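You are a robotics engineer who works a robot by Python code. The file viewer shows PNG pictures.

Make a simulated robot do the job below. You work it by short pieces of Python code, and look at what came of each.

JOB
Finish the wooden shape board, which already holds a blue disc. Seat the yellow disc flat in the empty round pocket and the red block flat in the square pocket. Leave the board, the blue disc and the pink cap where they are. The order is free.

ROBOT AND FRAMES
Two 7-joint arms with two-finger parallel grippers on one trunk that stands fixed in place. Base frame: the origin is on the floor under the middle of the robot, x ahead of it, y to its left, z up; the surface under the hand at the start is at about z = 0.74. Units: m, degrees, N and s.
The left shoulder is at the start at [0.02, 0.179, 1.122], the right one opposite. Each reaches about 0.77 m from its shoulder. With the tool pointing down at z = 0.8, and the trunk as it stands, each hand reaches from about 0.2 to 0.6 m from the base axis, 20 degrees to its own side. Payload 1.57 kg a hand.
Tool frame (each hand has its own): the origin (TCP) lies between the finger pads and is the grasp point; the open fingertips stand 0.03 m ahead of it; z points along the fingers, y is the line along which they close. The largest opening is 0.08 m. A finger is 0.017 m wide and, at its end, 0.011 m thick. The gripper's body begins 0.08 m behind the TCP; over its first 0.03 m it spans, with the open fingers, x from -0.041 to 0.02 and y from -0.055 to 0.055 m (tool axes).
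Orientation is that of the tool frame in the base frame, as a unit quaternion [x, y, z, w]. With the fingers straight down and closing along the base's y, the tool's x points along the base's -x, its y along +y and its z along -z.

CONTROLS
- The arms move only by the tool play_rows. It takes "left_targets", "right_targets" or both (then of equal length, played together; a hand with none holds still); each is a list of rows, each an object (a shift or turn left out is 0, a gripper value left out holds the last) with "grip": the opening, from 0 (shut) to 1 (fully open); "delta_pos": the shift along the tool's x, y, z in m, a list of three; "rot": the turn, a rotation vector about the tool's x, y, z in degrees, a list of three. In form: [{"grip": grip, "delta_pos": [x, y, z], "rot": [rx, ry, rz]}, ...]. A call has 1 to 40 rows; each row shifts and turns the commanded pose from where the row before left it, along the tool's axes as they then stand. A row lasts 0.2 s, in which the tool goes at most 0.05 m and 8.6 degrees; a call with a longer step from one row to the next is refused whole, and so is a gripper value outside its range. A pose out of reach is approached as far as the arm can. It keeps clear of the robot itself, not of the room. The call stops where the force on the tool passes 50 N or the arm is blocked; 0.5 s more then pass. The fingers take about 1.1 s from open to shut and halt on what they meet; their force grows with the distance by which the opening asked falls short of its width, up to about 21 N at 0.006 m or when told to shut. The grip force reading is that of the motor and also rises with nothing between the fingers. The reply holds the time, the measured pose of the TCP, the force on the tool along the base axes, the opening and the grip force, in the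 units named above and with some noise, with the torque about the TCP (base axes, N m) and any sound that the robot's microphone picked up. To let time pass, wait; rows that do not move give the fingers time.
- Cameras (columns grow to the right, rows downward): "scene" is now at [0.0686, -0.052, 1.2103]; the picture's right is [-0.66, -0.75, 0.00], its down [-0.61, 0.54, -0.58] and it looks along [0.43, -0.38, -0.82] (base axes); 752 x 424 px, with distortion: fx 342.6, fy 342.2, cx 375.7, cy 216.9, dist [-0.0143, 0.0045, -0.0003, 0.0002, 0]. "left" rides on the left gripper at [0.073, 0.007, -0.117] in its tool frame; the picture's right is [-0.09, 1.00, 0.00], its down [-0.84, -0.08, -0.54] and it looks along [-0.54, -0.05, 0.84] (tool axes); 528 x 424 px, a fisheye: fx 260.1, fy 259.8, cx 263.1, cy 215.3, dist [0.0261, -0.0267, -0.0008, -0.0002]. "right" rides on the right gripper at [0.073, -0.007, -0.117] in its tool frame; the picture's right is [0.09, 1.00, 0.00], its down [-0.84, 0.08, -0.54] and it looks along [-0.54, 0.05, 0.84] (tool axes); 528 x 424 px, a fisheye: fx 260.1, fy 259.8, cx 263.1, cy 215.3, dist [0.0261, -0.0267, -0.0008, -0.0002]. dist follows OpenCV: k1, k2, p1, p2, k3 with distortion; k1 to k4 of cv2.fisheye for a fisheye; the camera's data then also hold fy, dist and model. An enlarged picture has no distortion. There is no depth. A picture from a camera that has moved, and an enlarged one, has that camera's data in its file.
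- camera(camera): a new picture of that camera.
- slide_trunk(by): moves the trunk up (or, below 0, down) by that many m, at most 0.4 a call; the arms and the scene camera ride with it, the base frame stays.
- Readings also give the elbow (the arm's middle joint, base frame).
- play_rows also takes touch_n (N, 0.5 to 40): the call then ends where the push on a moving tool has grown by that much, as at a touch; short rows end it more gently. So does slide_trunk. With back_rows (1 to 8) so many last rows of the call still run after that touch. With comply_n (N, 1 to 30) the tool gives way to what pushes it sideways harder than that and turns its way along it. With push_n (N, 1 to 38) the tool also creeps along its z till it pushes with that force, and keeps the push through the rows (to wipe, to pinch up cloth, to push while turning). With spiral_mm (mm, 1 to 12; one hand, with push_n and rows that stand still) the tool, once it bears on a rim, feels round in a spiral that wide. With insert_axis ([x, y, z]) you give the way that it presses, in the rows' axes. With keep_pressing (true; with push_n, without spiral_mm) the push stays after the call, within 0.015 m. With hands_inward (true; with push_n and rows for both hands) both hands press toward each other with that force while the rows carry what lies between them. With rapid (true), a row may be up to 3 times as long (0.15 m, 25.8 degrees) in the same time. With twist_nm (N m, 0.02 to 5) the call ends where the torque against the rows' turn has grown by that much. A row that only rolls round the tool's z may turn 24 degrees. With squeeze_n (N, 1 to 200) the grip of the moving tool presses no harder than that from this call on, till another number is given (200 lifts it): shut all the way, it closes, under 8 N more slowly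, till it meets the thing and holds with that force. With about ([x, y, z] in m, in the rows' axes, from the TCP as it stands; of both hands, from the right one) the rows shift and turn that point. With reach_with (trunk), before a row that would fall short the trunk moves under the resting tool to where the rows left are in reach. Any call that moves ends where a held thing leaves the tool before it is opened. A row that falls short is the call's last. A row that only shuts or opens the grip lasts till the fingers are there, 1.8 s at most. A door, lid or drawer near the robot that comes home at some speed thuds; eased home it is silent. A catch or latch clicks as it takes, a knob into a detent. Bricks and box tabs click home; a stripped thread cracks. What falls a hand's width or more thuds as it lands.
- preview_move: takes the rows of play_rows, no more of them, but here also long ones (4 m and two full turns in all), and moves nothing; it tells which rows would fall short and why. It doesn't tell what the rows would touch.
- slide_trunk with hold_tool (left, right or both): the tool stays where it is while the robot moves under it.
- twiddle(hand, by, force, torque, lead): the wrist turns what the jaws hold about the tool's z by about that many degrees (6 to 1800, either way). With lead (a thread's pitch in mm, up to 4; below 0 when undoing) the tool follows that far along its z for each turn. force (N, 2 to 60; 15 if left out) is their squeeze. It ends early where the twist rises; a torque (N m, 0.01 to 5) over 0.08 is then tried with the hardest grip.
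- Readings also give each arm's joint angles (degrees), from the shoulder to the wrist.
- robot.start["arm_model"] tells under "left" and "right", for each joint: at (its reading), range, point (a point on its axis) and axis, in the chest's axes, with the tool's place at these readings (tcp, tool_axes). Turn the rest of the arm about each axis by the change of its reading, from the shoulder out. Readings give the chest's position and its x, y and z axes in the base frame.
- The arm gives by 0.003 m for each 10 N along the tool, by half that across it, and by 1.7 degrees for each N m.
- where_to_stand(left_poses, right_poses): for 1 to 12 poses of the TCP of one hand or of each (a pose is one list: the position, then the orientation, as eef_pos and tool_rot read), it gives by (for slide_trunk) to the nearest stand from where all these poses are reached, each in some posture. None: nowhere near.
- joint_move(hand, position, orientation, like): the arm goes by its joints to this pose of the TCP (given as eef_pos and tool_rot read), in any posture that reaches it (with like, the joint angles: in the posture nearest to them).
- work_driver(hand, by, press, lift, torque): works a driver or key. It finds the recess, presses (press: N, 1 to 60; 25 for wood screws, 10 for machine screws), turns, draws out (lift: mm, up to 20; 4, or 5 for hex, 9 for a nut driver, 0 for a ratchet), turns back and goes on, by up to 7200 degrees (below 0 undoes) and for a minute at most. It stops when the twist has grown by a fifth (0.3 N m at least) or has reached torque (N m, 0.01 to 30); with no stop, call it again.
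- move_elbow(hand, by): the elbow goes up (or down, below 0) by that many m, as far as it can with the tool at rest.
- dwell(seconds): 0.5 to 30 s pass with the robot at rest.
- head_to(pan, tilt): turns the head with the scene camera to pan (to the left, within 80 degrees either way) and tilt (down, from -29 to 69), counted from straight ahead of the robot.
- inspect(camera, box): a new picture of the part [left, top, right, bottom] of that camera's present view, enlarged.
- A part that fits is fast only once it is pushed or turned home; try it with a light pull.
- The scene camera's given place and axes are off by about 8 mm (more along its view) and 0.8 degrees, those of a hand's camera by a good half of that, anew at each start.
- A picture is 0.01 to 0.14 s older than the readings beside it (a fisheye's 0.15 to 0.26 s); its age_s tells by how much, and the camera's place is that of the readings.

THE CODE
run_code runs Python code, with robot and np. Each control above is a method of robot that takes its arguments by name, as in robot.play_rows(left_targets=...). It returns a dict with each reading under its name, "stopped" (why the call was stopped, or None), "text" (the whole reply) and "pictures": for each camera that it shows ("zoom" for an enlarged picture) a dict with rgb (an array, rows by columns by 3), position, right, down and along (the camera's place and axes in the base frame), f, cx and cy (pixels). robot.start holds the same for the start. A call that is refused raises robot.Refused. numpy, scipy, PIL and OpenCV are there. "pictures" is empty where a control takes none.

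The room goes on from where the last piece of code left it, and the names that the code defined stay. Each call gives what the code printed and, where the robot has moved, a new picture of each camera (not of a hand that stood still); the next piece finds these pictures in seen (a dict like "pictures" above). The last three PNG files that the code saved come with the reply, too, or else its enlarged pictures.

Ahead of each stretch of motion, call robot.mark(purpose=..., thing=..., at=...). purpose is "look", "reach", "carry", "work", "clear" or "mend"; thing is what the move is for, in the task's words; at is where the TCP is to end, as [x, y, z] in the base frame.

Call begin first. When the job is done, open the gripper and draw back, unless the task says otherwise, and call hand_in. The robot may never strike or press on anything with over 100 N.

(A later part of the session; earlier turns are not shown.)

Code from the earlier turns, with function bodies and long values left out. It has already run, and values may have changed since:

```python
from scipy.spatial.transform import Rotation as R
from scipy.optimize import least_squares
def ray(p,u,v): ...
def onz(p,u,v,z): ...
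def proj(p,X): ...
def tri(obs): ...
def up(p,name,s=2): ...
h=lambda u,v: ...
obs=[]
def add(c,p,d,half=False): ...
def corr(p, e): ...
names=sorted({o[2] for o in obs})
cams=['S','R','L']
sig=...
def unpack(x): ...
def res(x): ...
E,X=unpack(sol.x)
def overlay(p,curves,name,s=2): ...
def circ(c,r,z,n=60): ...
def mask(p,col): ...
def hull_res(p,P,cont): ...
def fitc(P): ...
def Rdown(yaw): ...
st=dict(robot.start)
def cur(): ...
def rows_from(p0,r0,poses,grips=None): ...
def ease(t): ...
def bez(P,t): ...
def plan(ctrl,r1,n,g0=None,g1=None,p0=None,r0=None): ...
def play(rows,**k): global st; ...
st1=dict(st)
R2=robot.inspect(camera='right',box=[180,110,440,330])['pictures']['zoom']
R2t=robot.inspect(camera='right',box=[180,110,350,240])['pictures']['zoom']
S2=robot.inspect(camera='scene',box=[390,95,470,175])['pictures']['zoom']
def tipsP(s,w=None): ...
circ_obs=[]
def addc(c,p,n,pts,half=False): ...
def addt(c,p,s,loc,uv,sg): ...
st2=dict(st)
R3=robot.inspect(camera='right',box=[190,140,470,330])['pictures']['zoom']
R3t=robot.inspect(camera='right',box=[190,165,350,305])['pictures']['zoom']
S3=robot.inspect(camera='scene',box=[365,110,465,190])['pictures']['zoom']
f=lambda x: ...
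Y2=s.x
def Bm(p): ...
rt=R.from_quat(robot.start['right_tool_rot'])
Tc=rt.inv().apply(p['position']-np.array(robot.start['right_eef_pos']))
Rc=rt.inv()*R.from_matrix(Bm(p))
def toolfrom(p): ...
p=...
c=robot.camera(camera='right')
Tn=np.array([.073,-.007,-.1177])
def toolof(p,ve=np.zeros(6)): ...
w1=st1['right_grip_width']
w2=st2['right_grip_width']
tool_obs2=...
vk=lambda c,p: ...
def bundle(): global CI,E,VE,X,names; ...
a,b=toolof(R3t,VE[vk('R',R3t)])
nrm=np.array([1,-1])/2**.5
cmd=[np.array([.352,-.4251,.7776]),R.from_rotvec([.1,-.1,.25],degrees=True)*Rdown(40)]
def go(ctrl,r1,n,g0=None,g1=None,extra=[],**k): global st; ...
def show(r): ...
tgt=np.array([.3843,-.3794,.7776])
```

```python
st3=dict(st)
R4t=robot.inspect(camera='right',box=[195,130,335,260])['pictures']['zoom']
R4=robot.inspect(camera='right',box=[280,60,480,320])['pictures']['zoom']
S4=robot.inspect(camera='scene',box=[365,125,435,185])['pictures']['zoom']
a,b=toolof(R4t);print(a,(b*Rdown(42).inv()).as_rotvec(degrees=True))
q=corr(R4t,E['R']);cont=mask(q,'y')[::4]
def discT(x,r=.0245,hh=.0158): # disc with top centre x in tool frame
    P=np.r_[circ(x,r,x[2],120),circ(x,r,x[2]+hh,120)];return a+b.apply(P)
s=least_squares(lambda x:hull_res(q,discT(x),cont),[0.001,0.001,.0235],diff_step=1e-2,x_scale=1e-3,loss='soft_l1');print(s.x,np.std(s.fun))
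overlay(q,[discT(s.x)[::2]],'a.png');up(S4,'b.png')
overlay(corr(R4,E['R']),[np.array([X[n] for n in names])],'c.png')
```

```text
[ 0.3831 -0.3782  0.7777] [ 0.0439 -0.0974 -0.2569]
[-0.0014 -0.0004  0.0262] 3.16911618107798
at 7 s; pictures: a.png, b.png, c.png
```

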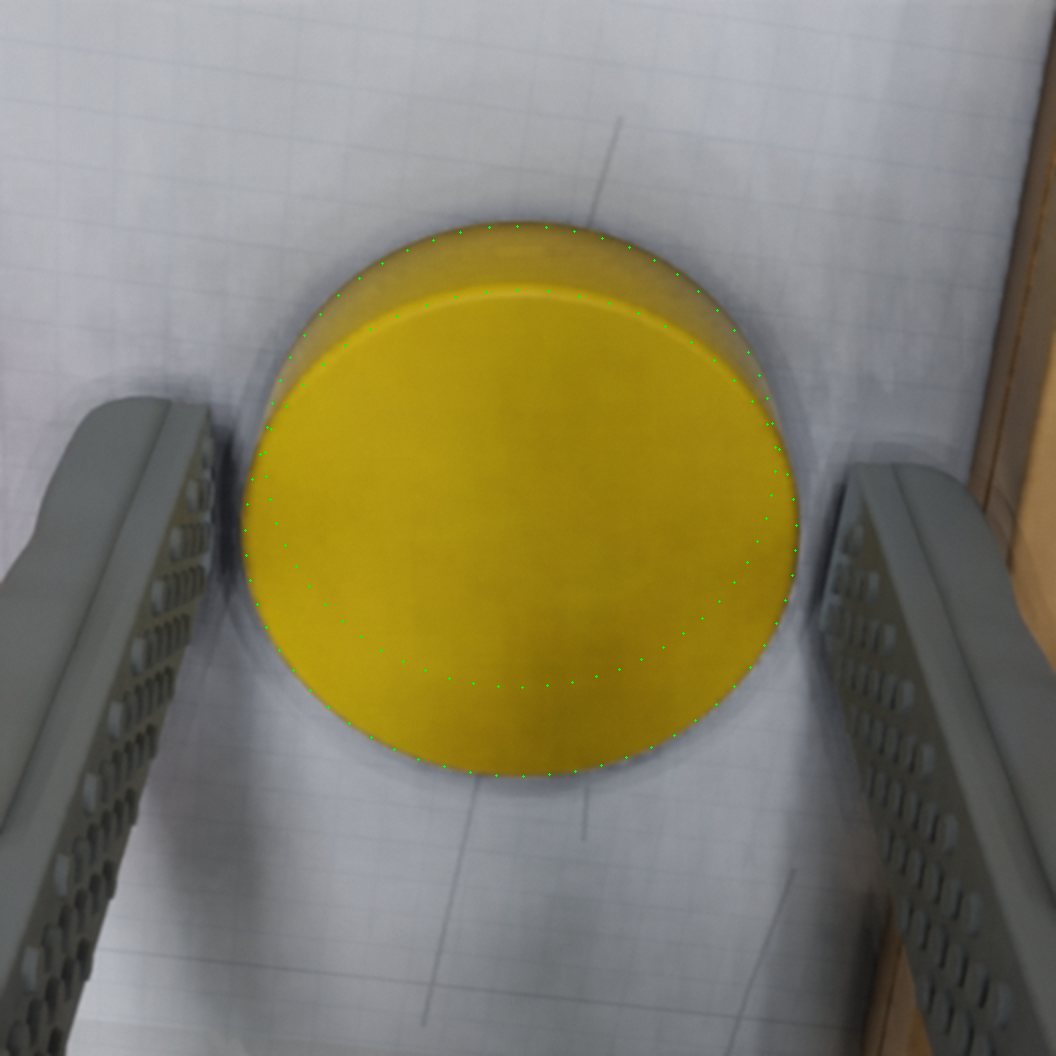

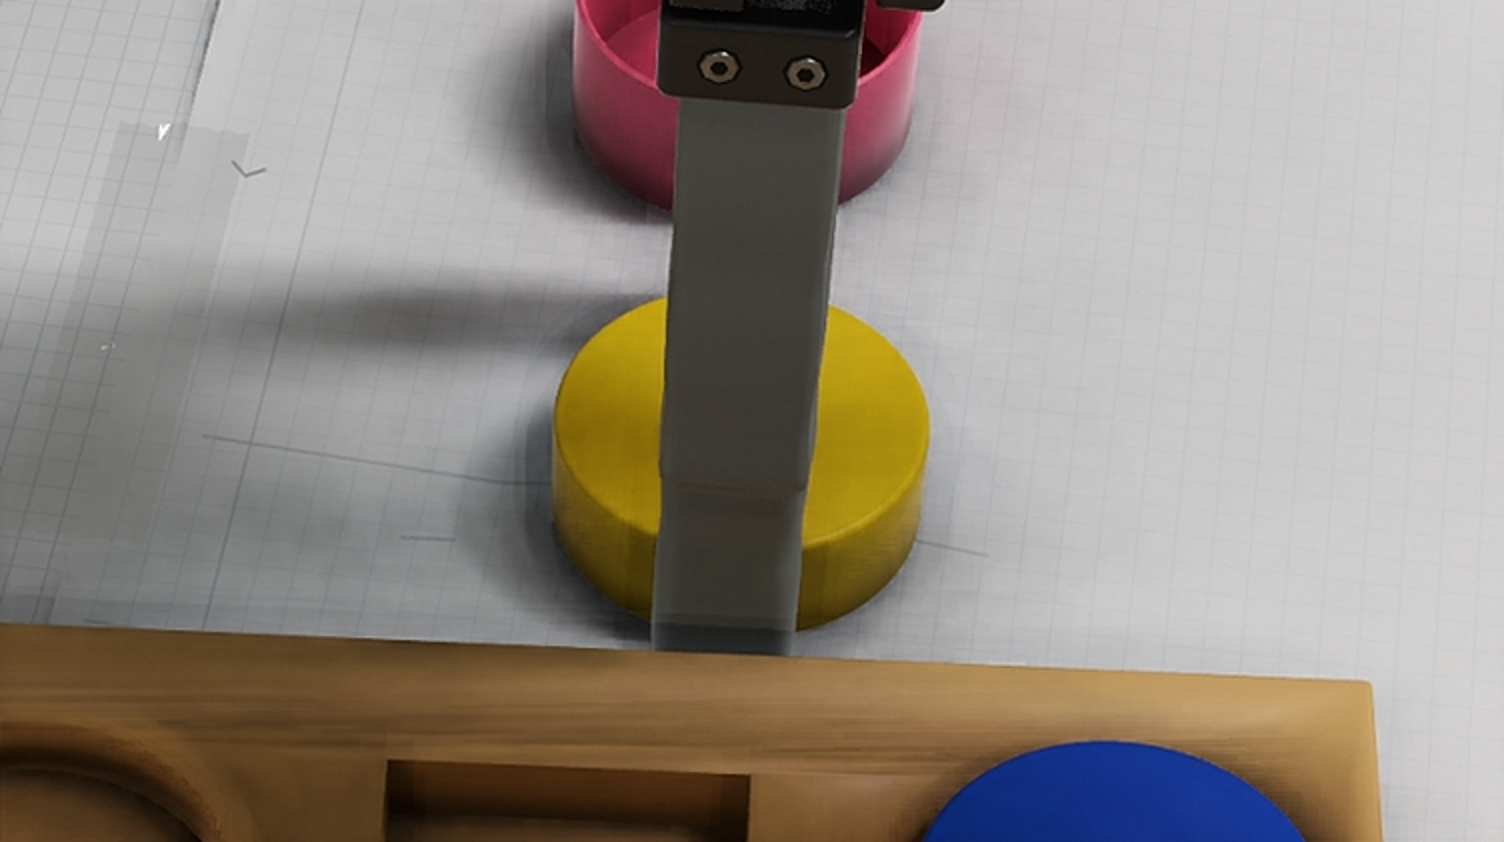

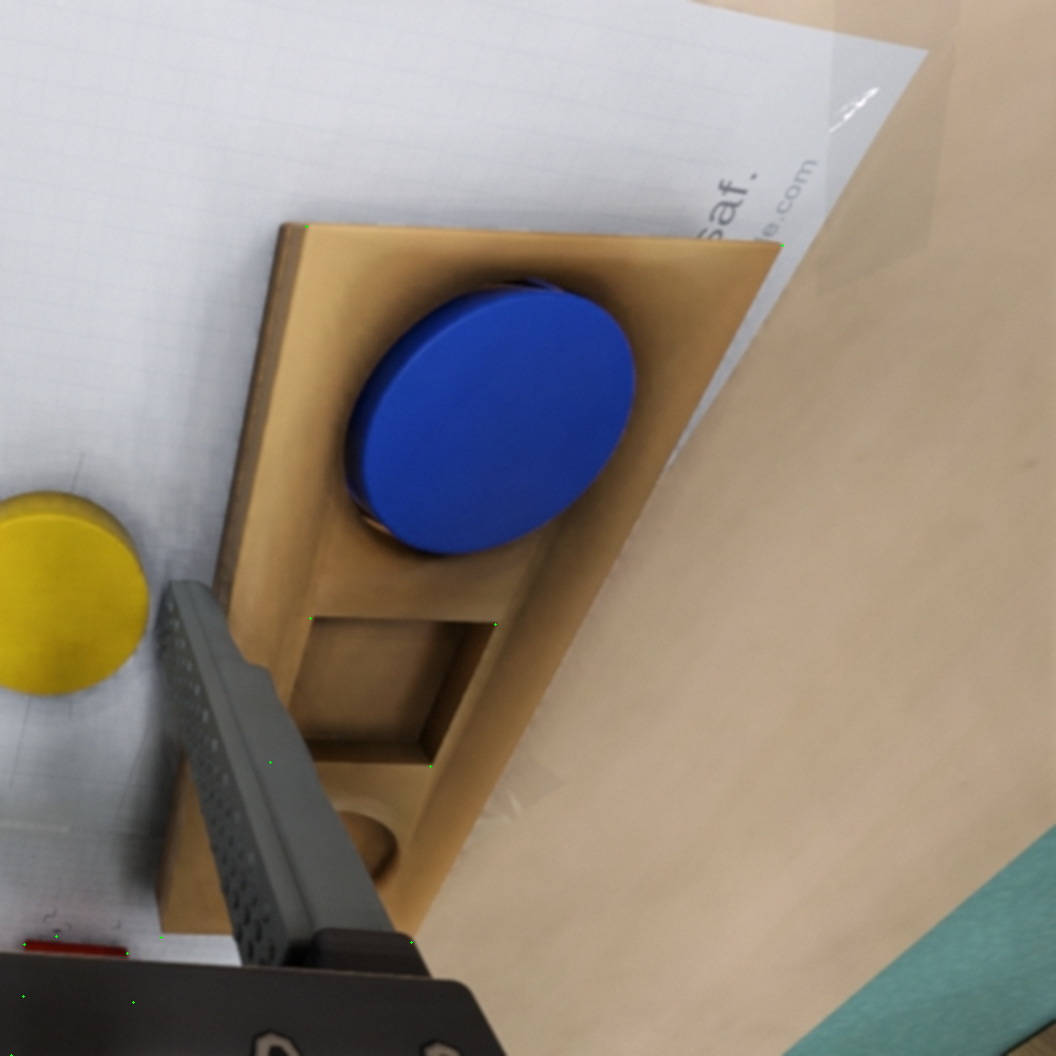

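```python
robot.mark(purpose='reach',thing='yellow disc',at=list(cmd[0]))
r=robot.play_rows(right_targets=[{'grip':0.0}]);st=r;show(r)
if 0.044<r['right_grip_width']<0.051:
    c=CI['round']
    robot.mark(purpose='carry',thing='yellow disc',at=[c[0],c[1],.786])
    p=cmd[0]
    r=go([[p[0],p[1],.83],[p[0],p[1],.835],[c[0],c[1],.835],[c[0],c[1],.825],[c[0],c[1],.803]],Rdown(42),11)
```

```text
time: 7.7
right_eef_pos: [0.384, -0.3796, 0.7793]
right_tool_rot: [-0.355, 0.935, 0.001, 0.002]
right_force: [0.2, -0.1, 0.3]
right_mean force: [-0.04, 0.09, -0.02]
right_torque: [-0.01, 0.0, -0.01]
right_grip_width: 0.048
right_gripper_force: 20.7
right_joint angles: [30.7, 62.0, -35.0, 90.3, 66.4, -88.9, -25.9]
right_elbow: [0.118, -0.4293, 1.0043]
right joints allow a turn about the tool's z of: [220.0, -150.0]
stopped: None
time: 10.4
right_eef_pos: [0.3862, -0.2561, 0.8039]
right_tool_rot: [-0.355, 0.935, 0.001, 0.003]
right_force: [0.1, 0.4, -0.9]
right_torque: [-0.03, -0.02, 0.02]
right_grip_width: 0.048
right_gripper_force: 21.3
right_joint angles: [36.8, 51.0, -39.6, 104.2, 61.3, -100.5, -5.5]
right_elbow: [0.155, -0.3927, 0.9767]
right joints allow a turn about the tool's z of: [190.0, -170.0]
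stopped: None
at 10 s; pictures: scene, right
```

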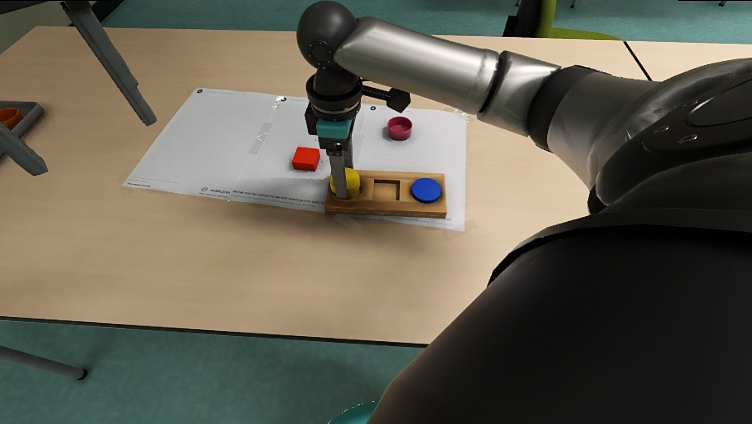

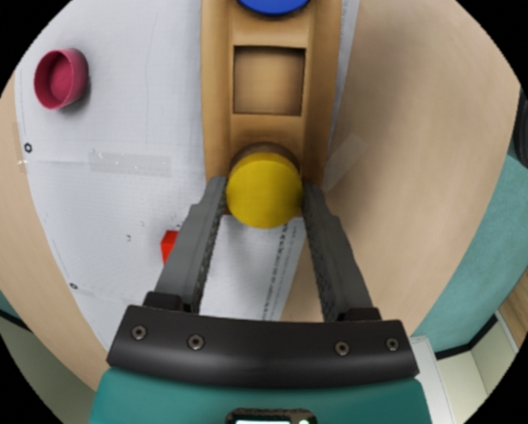

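```python
st4=dict(st)
R5t=robot.inspect(camera='right',box=[195,110,335,245])['pictures']['zoom']
R5=robot.inspect(camera='right',box=[175,30,355,230])['pictures']['zoom']
S5=robot.inspect(camera='scene',box=[312,158,408,220])['pictures']['zoom']
a,b=toolof(R5t);print(a,(b*Rdown(42).inv()).as_rotvec(degrees=True))
pts=np.array([X[n] for n in names]);c=CI['round']
D=discT([0,0,.0235])[::2]
overlay(corr(R5t,E['R']),[D,pts,circ(c,c[2],c[3])],'a.png')
overlay(corr(R5,E['R']),[pts,circ(c,c[2],c[3])],'b.png')
overlay(corr(S5,E['S']),[D,pts,circ(c,c[2],c[3])],'c.png')
```

```text
[ 0.3867 -0.2561  0.8045] [ 0.0829 -0.2076 -0.2865]
at 10 s; pictures: a.png, b.png, c.png
```

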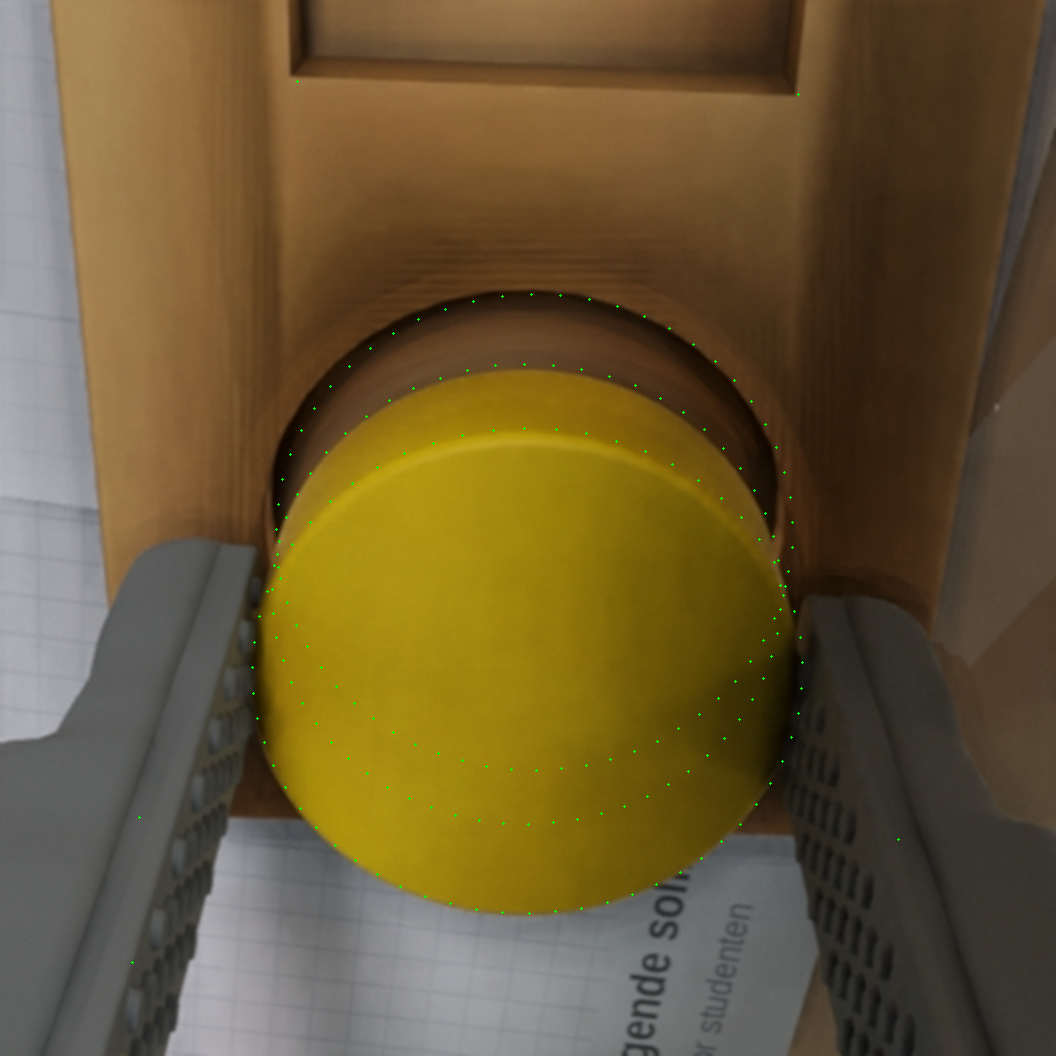

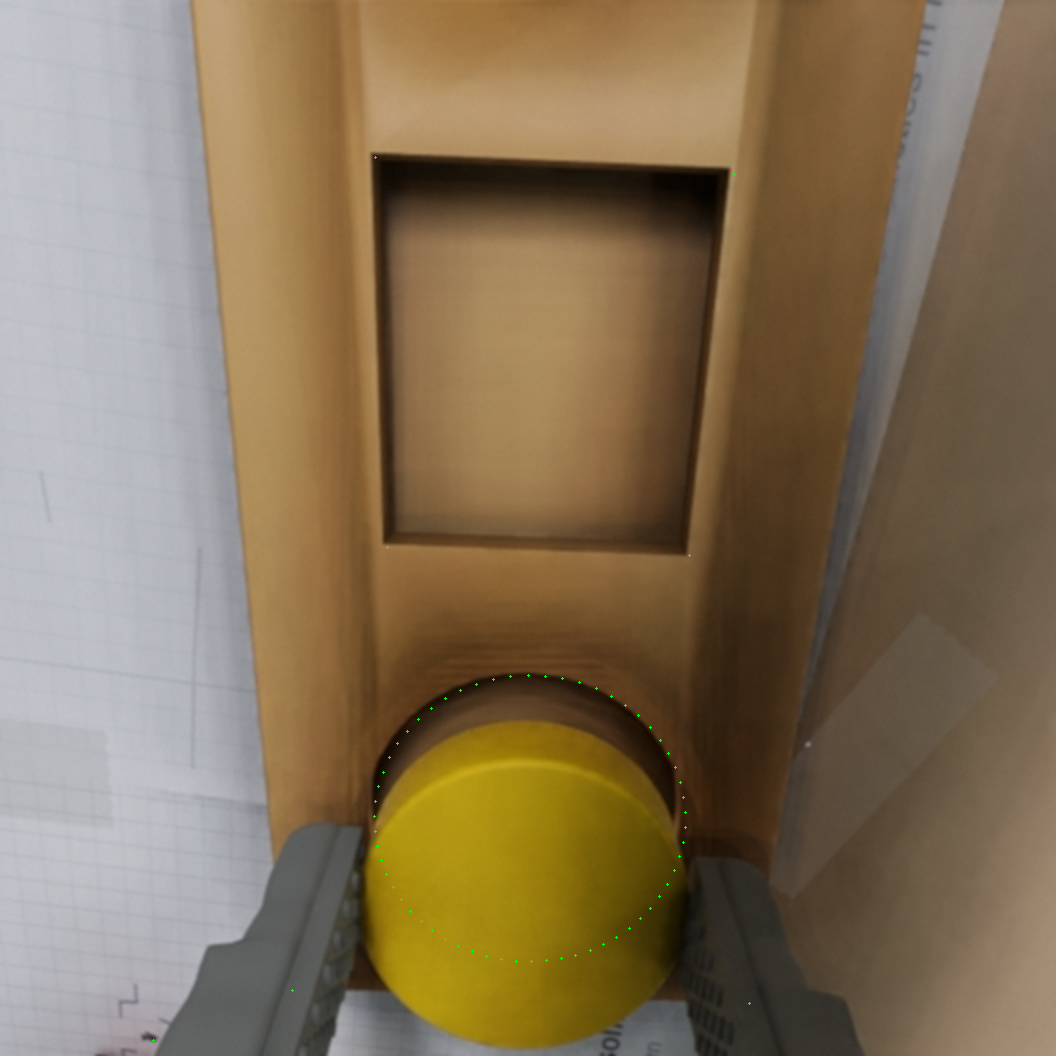

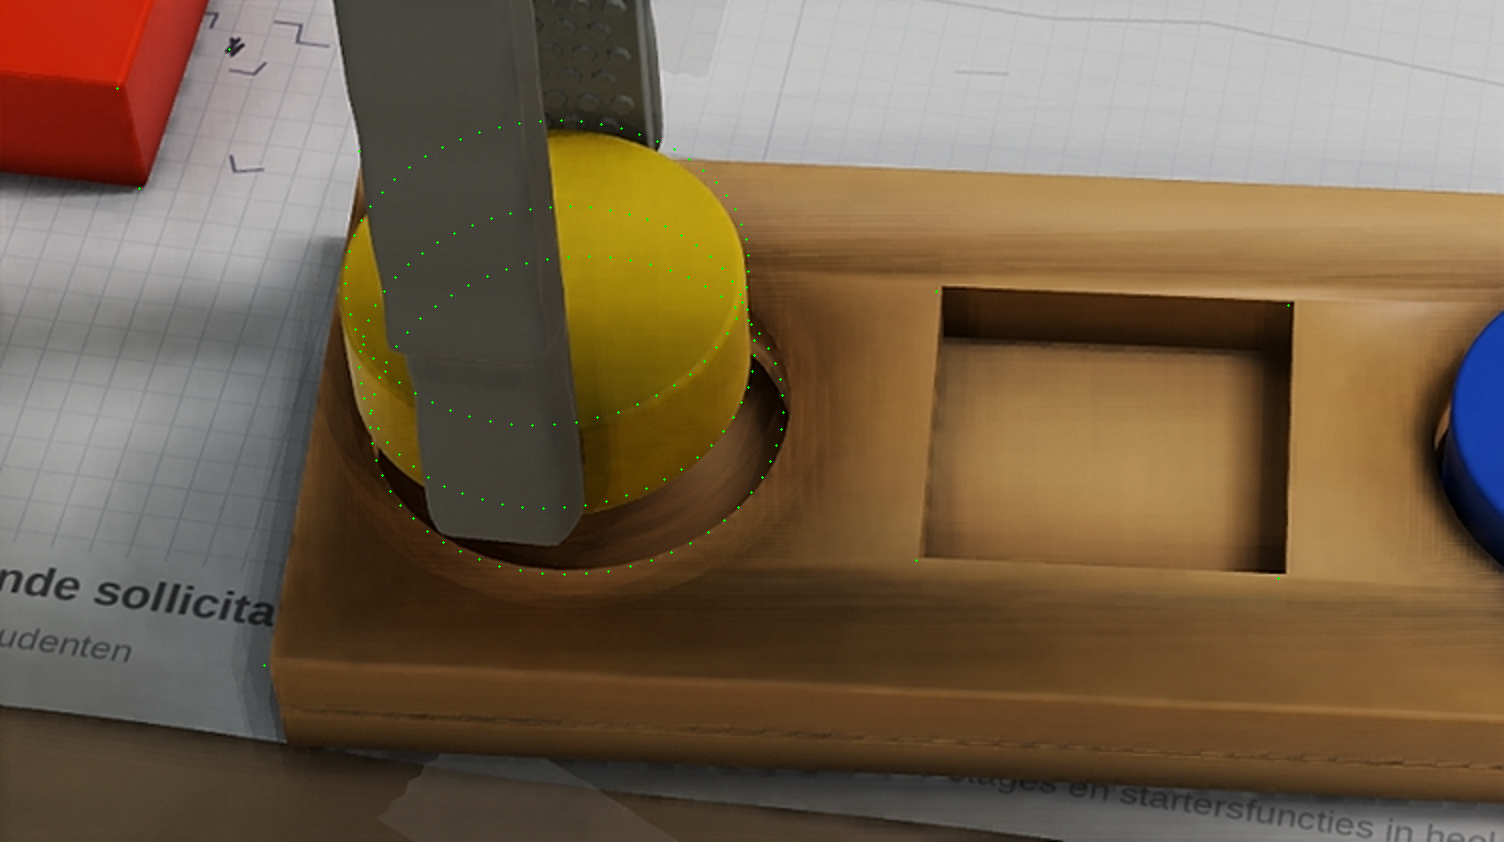

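```python
tx=Rdown(42).apply([1,0,0])
p=cmd[0]+tx*.002
robot.mark(purpose='carry',thing='yellow disc',at=[p[0],p[1],.784])
poses=[(cmd[0]+tx*.0015+[0,0,-.003],cmd[1]),(p+[0,0,-.007],cmd[1])]+[(p+[0,0,-d],cmd[1]) for d in (.011,.014,.017,.019,.0205,.022)]
r=robot.play_rows(right_targets=rows_from(cmd[0],cmd[1],poses),touch_n=3);st=r;show(r)
R6t=robot.inspect(camera='right',box=[195,110,335,245])['pictures']['zoom']
S6=robot.inspect(camera='scene',box=[312,158,408,220])['pictures']['zoom']
print(toolof(R6t)[0]);up(R6t,'a.png');up(S6,'b.png')
```

```text
time: 12.2
right_eef_pos: [0.3838, -0.2576, 0.7877]
right_tool_rot: [-0.355, 0.935, 0.001, 0.002]
right_force: [-0.6, 0.2, 1.2]
right_torque: [0.0, -0.02, 0.04]
right_grip_width: 0.048
right_gripper_force: 21.0
right_joint angles: [35.1, 51.0, -40.2, 103.3, 60.1, -98.1, -6.3]
right_elbow: [0.151, -0.3929, 0.9699]
right joints allow a turn about the tool's z of: [190.0, -170.0]
stopped in row 7 (right hand): the force on the tool changed by as much as was asked; the commanded pose now lies on the row's line, as far along as the tool got
stopped: stopped in row 7 (right hand): the force on the tool changed by as much as was asked; the commanded pose now lies on the row's line, as far along as the tool got
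[ 0.3843 -0.2576  0.7875]
at 12 s; pictures: scene, right, a.png, b.png
```

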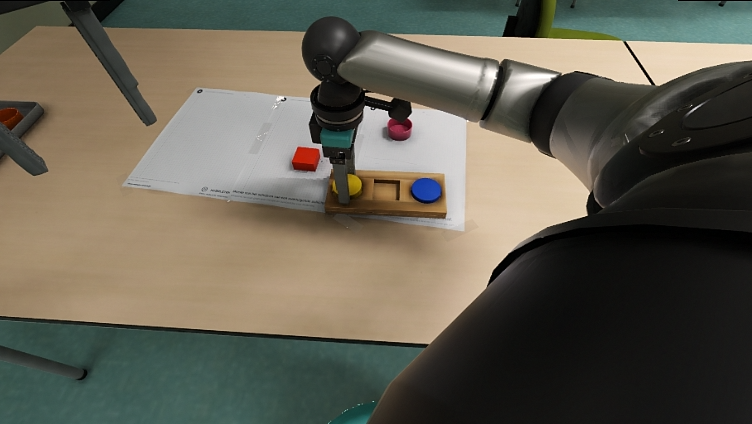

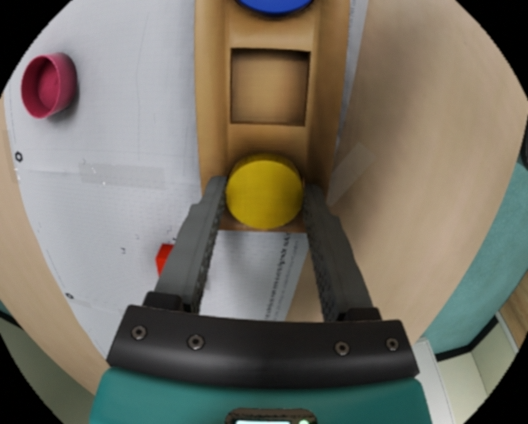

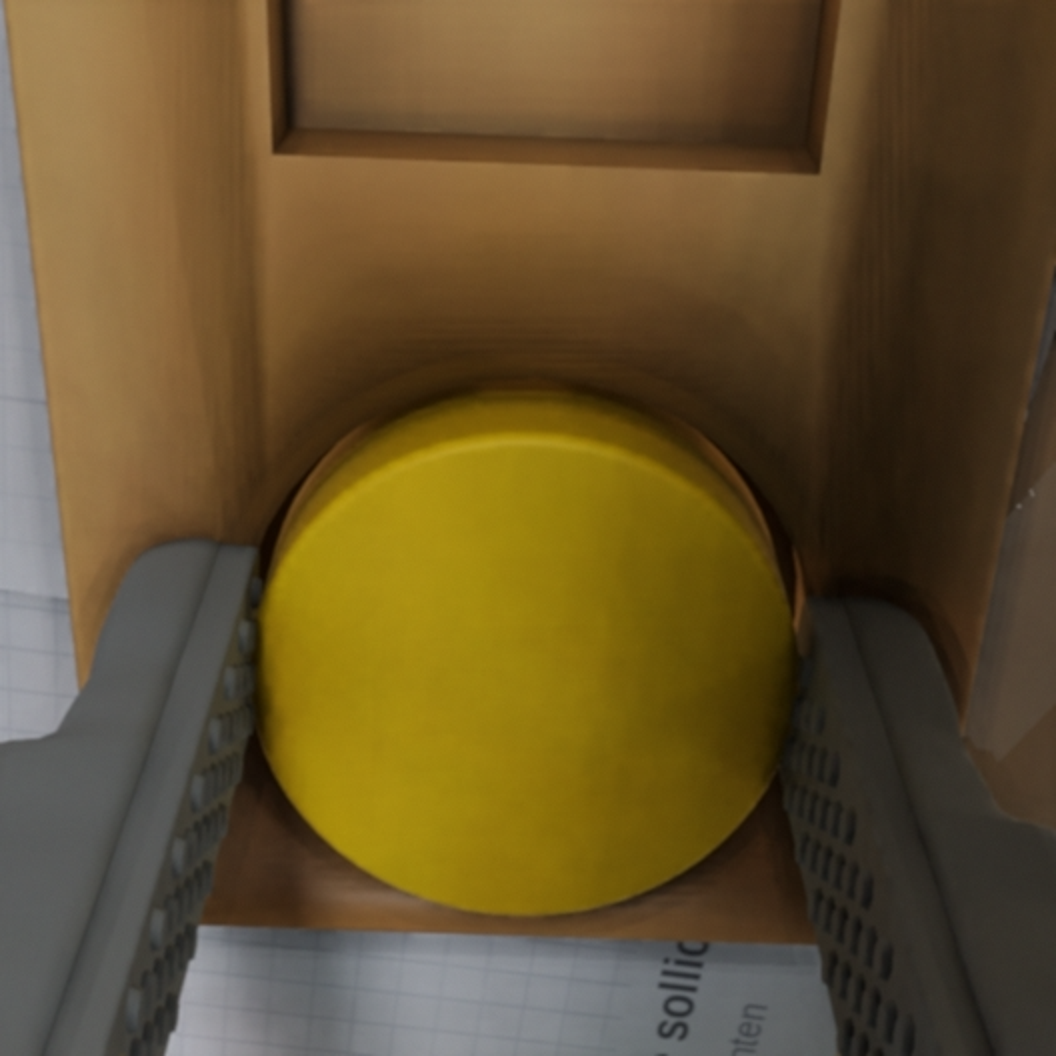

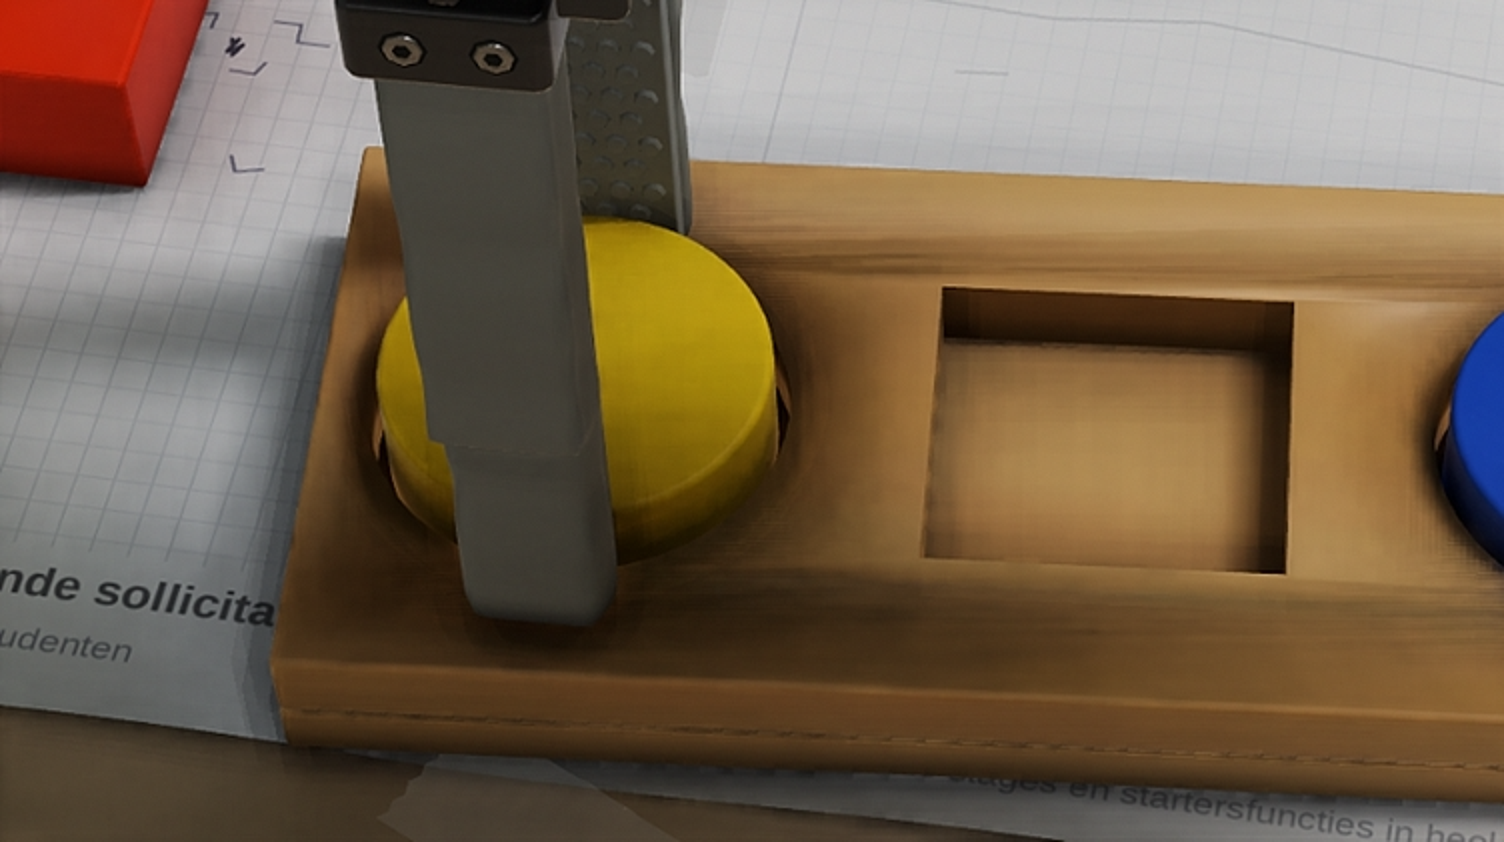

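```python
cmd[0]=np.array([p[0],p[1],.7868])
robot.mark(purpose='clear',thing='yellow disc',at=[p[0],p[1],.81])
r=robot.play_rows(right_targets=[{'grip':0.75}]);st=r;show(r)
rc=np.mean([X[n] for n in ('r1','r2','r3','r4')],0);print(rc)
robot.mark(purpose='reach',thing='red block',at=[rc[0],rc[1],.7805])
r=go([[p[0],p[1],.825],[p[0],p[1],.84],[rc[0],rc[1],.84],[rc[0],rc[1],.812]],Rdown(40),9)
```

```text
time: 12.7
right_eef_pos: [0.3848, -0.2588, 0.7888]
right_tool_rot: [-0.355, 0.935, 0.001, 0.002]
right_force: [-0.2, 0.4, 1.2]
right_mean force: [-0.29, 0.15, 0.54]
right_torque: [-0.02, 0.02, 0.0]
right_grip_width: 0.0601
right_gripper_force: 0.0
right_joint angles: [35.1, 51.0, -40.2, 103.0, 60.1, -98.1, -6.4]
right_elbow: [0.1488, -0.3951, 0.9717]
right joints allow a turn about the tool's z of: [190.0, -170.0]
stopped: None
[ 0.4943 -0.2462  0.759 ]
time: 14.8
right_eef_pos: [0.4945, -0.2461, 0.8133]
right_tool_rot: [-0.339, 0.941, 0.001, -0.001]
right_force: [0.7, 0.4, 0.1]
right_torque: [0.01, 0.02, 0.0]
right_grip_width: 0.0601
right_gripper_force: 0.0
right_joint angles: [56.1, 34.9, -48.0, 70.7, 57.2, -98.7, -16.8]
right_elbow: [0.2362, -0.3243, 0.9997]
right joints allow a turn about the tool's z of: [250.0, -160.0]
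stopped: None
at 15 s; pictures: scene, right
```

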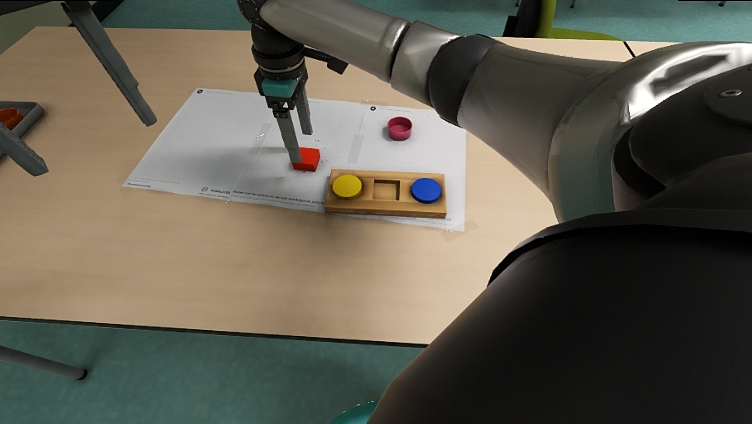

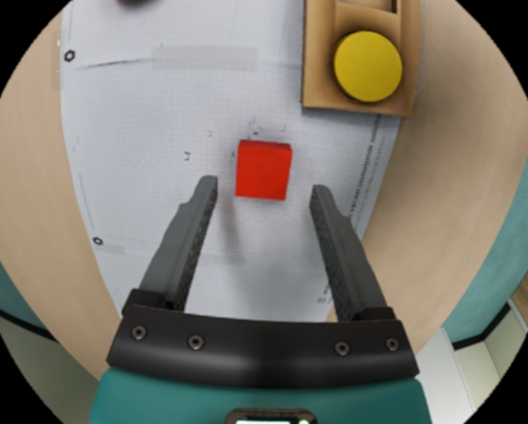

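```python
R7t=robot.inspect(camera='right',box=[195,110,335,245])['pictures']['zoom']
R7=robot.inspect(camera='right',box=[290,0,430,130])['pictures']['zoom']
S7=robot.inspect(camera='scene',box=[322,160,450,224])['pictures']['zoom']
a,b=toolof(R7t);print(a,(b*Rdown(40).inv()).as_rotvec(degrees=True))
pts=np.array([X[n] for n in names])
overlay(corr(R7t,E['R']),[pts],'a.png');overlay(corr(R7,E['R']),[pts],'b.png');up(S7,'c.png')
```

```text
[ 0.4949 -0.2455  0.813 ] [ 0.0354  0.1567 -0.3242]
at 15 s; pictures: a.png, b.png, c.png
```

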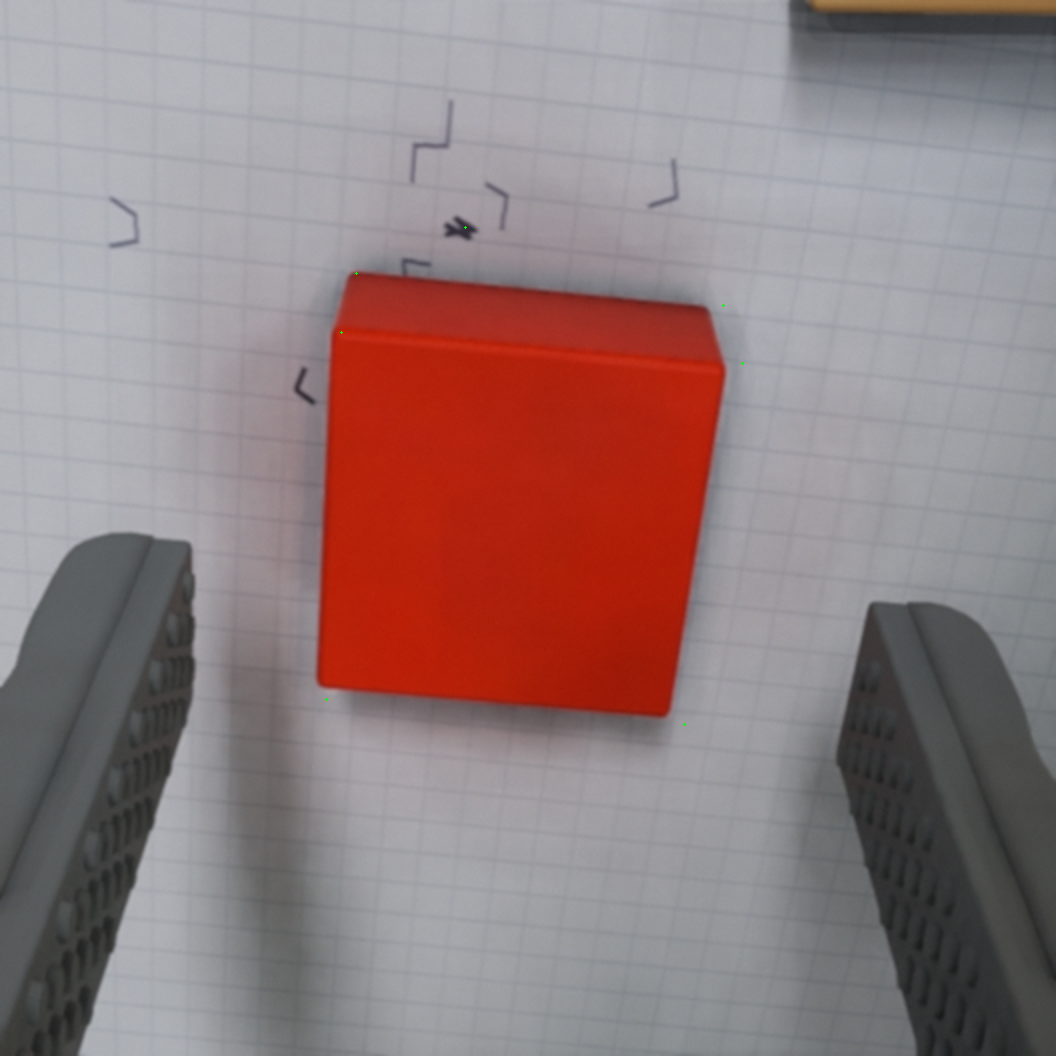

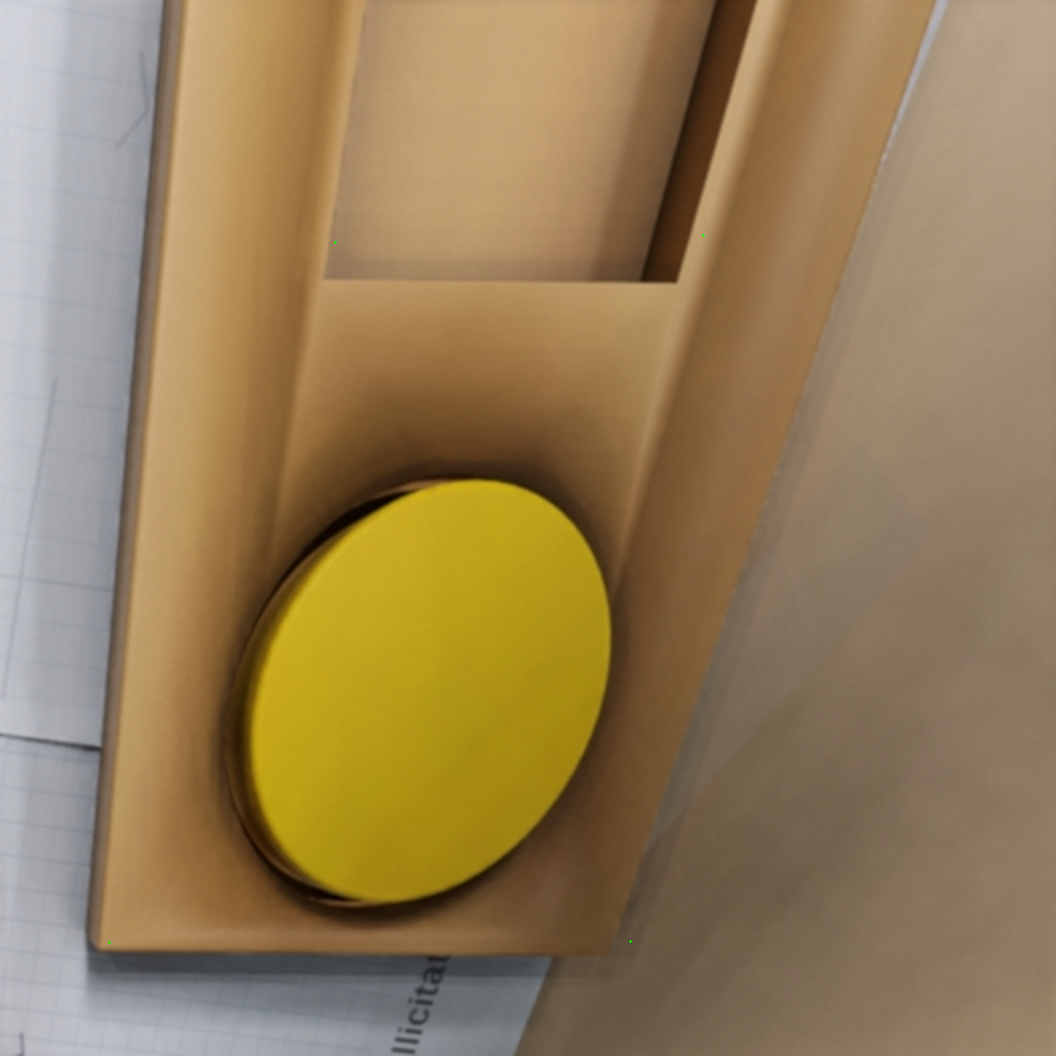

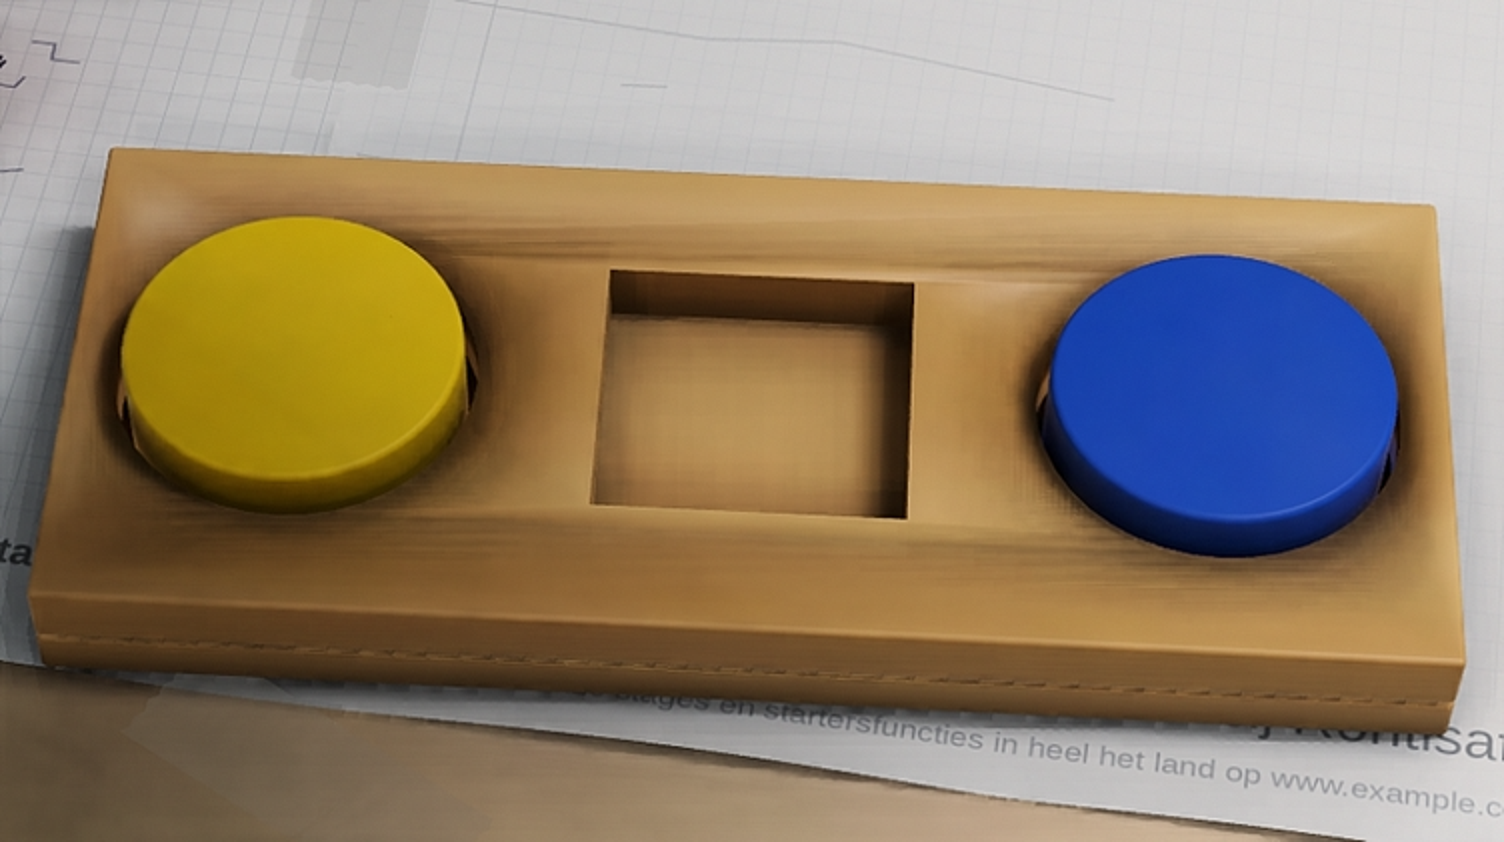

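```python
add('R',R7t,dict(r2=(333,329),r3=(725,367),r4=(669,718),r1=(317,686),r2b=(351,272),r3b=(708,307),mark=(460,229)),True)
add('R',R5,dict(sq2=(371,153),sq3=(731,168),sq4=(687,555),sq1=(383,543),mark=(149,1037)),True)
add('R',R4,dict(br=(306,226),fr=(782,243),sq2=(313,616),sq3=(496,623),sq4=(433,764),bl=(163,932)),True)
bundle()
a,b=toolof(R7t,VE[vk('R',R7t)]);print('tool',a,(b*Rdown(40).inv()).as_rotvec(degrees=True))
Q=np.array([b.inv().apply(X[n]-a) for n in ('r1','r2','r3','r4')]);print(Q,Q.mean(0))
for u,v in [('sq1','sq2'),('sq2','sq3'),('sq3','sq4'),('sq4','sq1'),('r1','r2'),('r2','r3'),('r3','r4'),('r4','r1')]:
    d=X[v]-X[u];print(u,v,round(np.linalg.norm(d),4),round(np.degrees(np.arctan2(d[1],d[0])),1))
```

```text
100.61570285877202 300 {'S': array([-0.0031,  0.0057,  0.0031, -0.0025, -0.0086,  0.0002]), 'R': array([-0.0003, -0.0035, -0.0042, -0.0001, -0.0053, -0.0035]), 'L': array([-0.0033,  0.0004,  0.0036, -0.0074,  0.0028,  0.0012])} {'round': array([ 0.3852, -0.257 ,  0.026 ,  0.7544]), 'yel': array([ 0.3518, -0.4251,  0.0245,  0.7538]), 'yel2': array([ 0.384 , -0.3792,  0.0246,  0.7538])} tool res [ 0.4323 -0.0684 -0.9509 -0.4651  0.4632  0.1243  0.0654 -0.1787  0.1925
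 -0.7655  0.2337 -1.5657 -0.1927  0.3226 -0.2483  0.6907]
{('R', np.float64(0.23), np.float64(-0.3557), np.float64(1.0955)): array([-0.    ,  0.0002,  0.0007,  0.0013,  0.0001, -0.0001]), ('R', np.float64(0.2991), np.float64(-0.4737), np.float64(0.9419)): array([-0.0002,  0.0003, -0.0002, -0.003 , -0.0012,  0.0012]), ('R', np.float64(0.3011), np.float64(-0.4782), np.float64(0.8952)): array([ 0.0005, -0.0006,  0.0002,  0.0021, -0.0013,  0.0003]), ('R', np.float64(0.3331), np.float64(-0.4321), np.float64(0.8953)): array([-0.0004, -0.    , -0.0003, -0.0006, -0.0022,  0.001 ]), ('R', np.float64(0.3364), np.float64(-0.3101), np.float64(0.9219)): array([ 0.0002, -0.    ,  0.0008, -0.0007,  0.0013, -0.0005]), ('R', np.float64(0.4435), np.float64(-0.2976), np.float64(0.9308)): array([ 0.0004,  0.0003, -0.0018, -0.0003,  0.0017, -0.0033]), ('S', np.float64(0.0685), np.float64(-0.052), np.float64(1.2109)): array([ 0.0001, -0.0001,  0.0002, -0.0004,  0.0004, -0.0002]), ('S', np.float64(0.0686), np.float64(-0.052), np.float64(1.2103)): array([-0.0001,  0.0003, -0.0002, -0.0002, -0.001 ,  0.0007]), ('S', np.float64(0.0686), np.float64(-0.052), np.float64(1.2109)): array([-0.    , -0.0001,  0.    ,  0.0003, -0.0005, -0.0004])}
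bl [ 0.4388 -0.2632  0.7546]
br [ 0.2976 -0.4049  0.7545]
fl [ 0.3791 -0.2037  0.7545]
fr [ 0.2377 -0.3452  0.7545]
mark [ 0.4803 -0.2694  0.7376]
r1 [ 0.523  -0.2487  0.758 ]
r2 [ 0.4916 -0.2747  0.7587]
r2b [ 0.4917 -0.2745  0.7382]
r3 [ 0.4669 -0.2446  0.7575]
r3b [ 0.4668 -0.2445  0.7381]
r4 [ 0.4979 -0.2185  0.7577]
sq1 [ 0.37   -0.3039  0.7546]
sq2 [ 0.3381 -0.3359  0.7546]
sq3 [ 0.3069 -0.3046  0.7547]
sq4 [ 0.3386 -0.273   0.7547]
tool [ 0.494  -0.2456  0.8147] [ 0.0361  0.1283 -0.1129]
[[-0.0203 -0.0212  0.0566]
 [ 0.0204 -0.0209  0.056 ]
 [ 0.0201  0.0181  0.0572]
 [-0.0204  0.0181  0.057 ]] [-0.0001 -0.0015  0.0567]
sq1 sq2 0.0451 -134.9
sq2 sq3 0.0442 134.9
sq3 sq4 0.0447 44.9
sq4 sq1 0.0441 -44.6
r1 r2 0.0407 -140.5
r2 r3 0.039 129.4
r3 r4 0.0405 39.9
r4 r1 0.0393 -50.2
at 15 s; pictures: none, as the robot has not moved
```

```python
tgt=cmd[0]+Rdown(40).apply([0,-.0013,.0342])
robot.mark(purpose='reach',thing='red block',at=list(tgt))
r=go([[tgt[0],tgt[1],.80],tgt],Rdown(39.8),5,.75,.65)
R8t=robot.inspect(camera='right',box=[195,120,335,255])['pictures']['zoom']
up(R8t,'a.png')
```

```text
time: 16.3
right_eef_pos: [0.4942, -0.2486, 0.7799]
right_tool_rot: [-0.339, 0.941, 0.001, -0.001]
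right_force: [-0.6, -0.1, -0.3]
right_torque: [-0.02, 0.04, -0.02]
right_grip_width: 0.0519
right_gripper_force: 0.0
right_joint angles: [53.6, 33.8, -48.7, 67.1, 55.7, -94.1, -18.6]
right_elbow: [0.2361, -0.3219, 0.9879]
right joints allow a turn about the tool's z of: [240.0, -160.0]
stopped: None
at 16 s; pictures: scene, right, a.png
```

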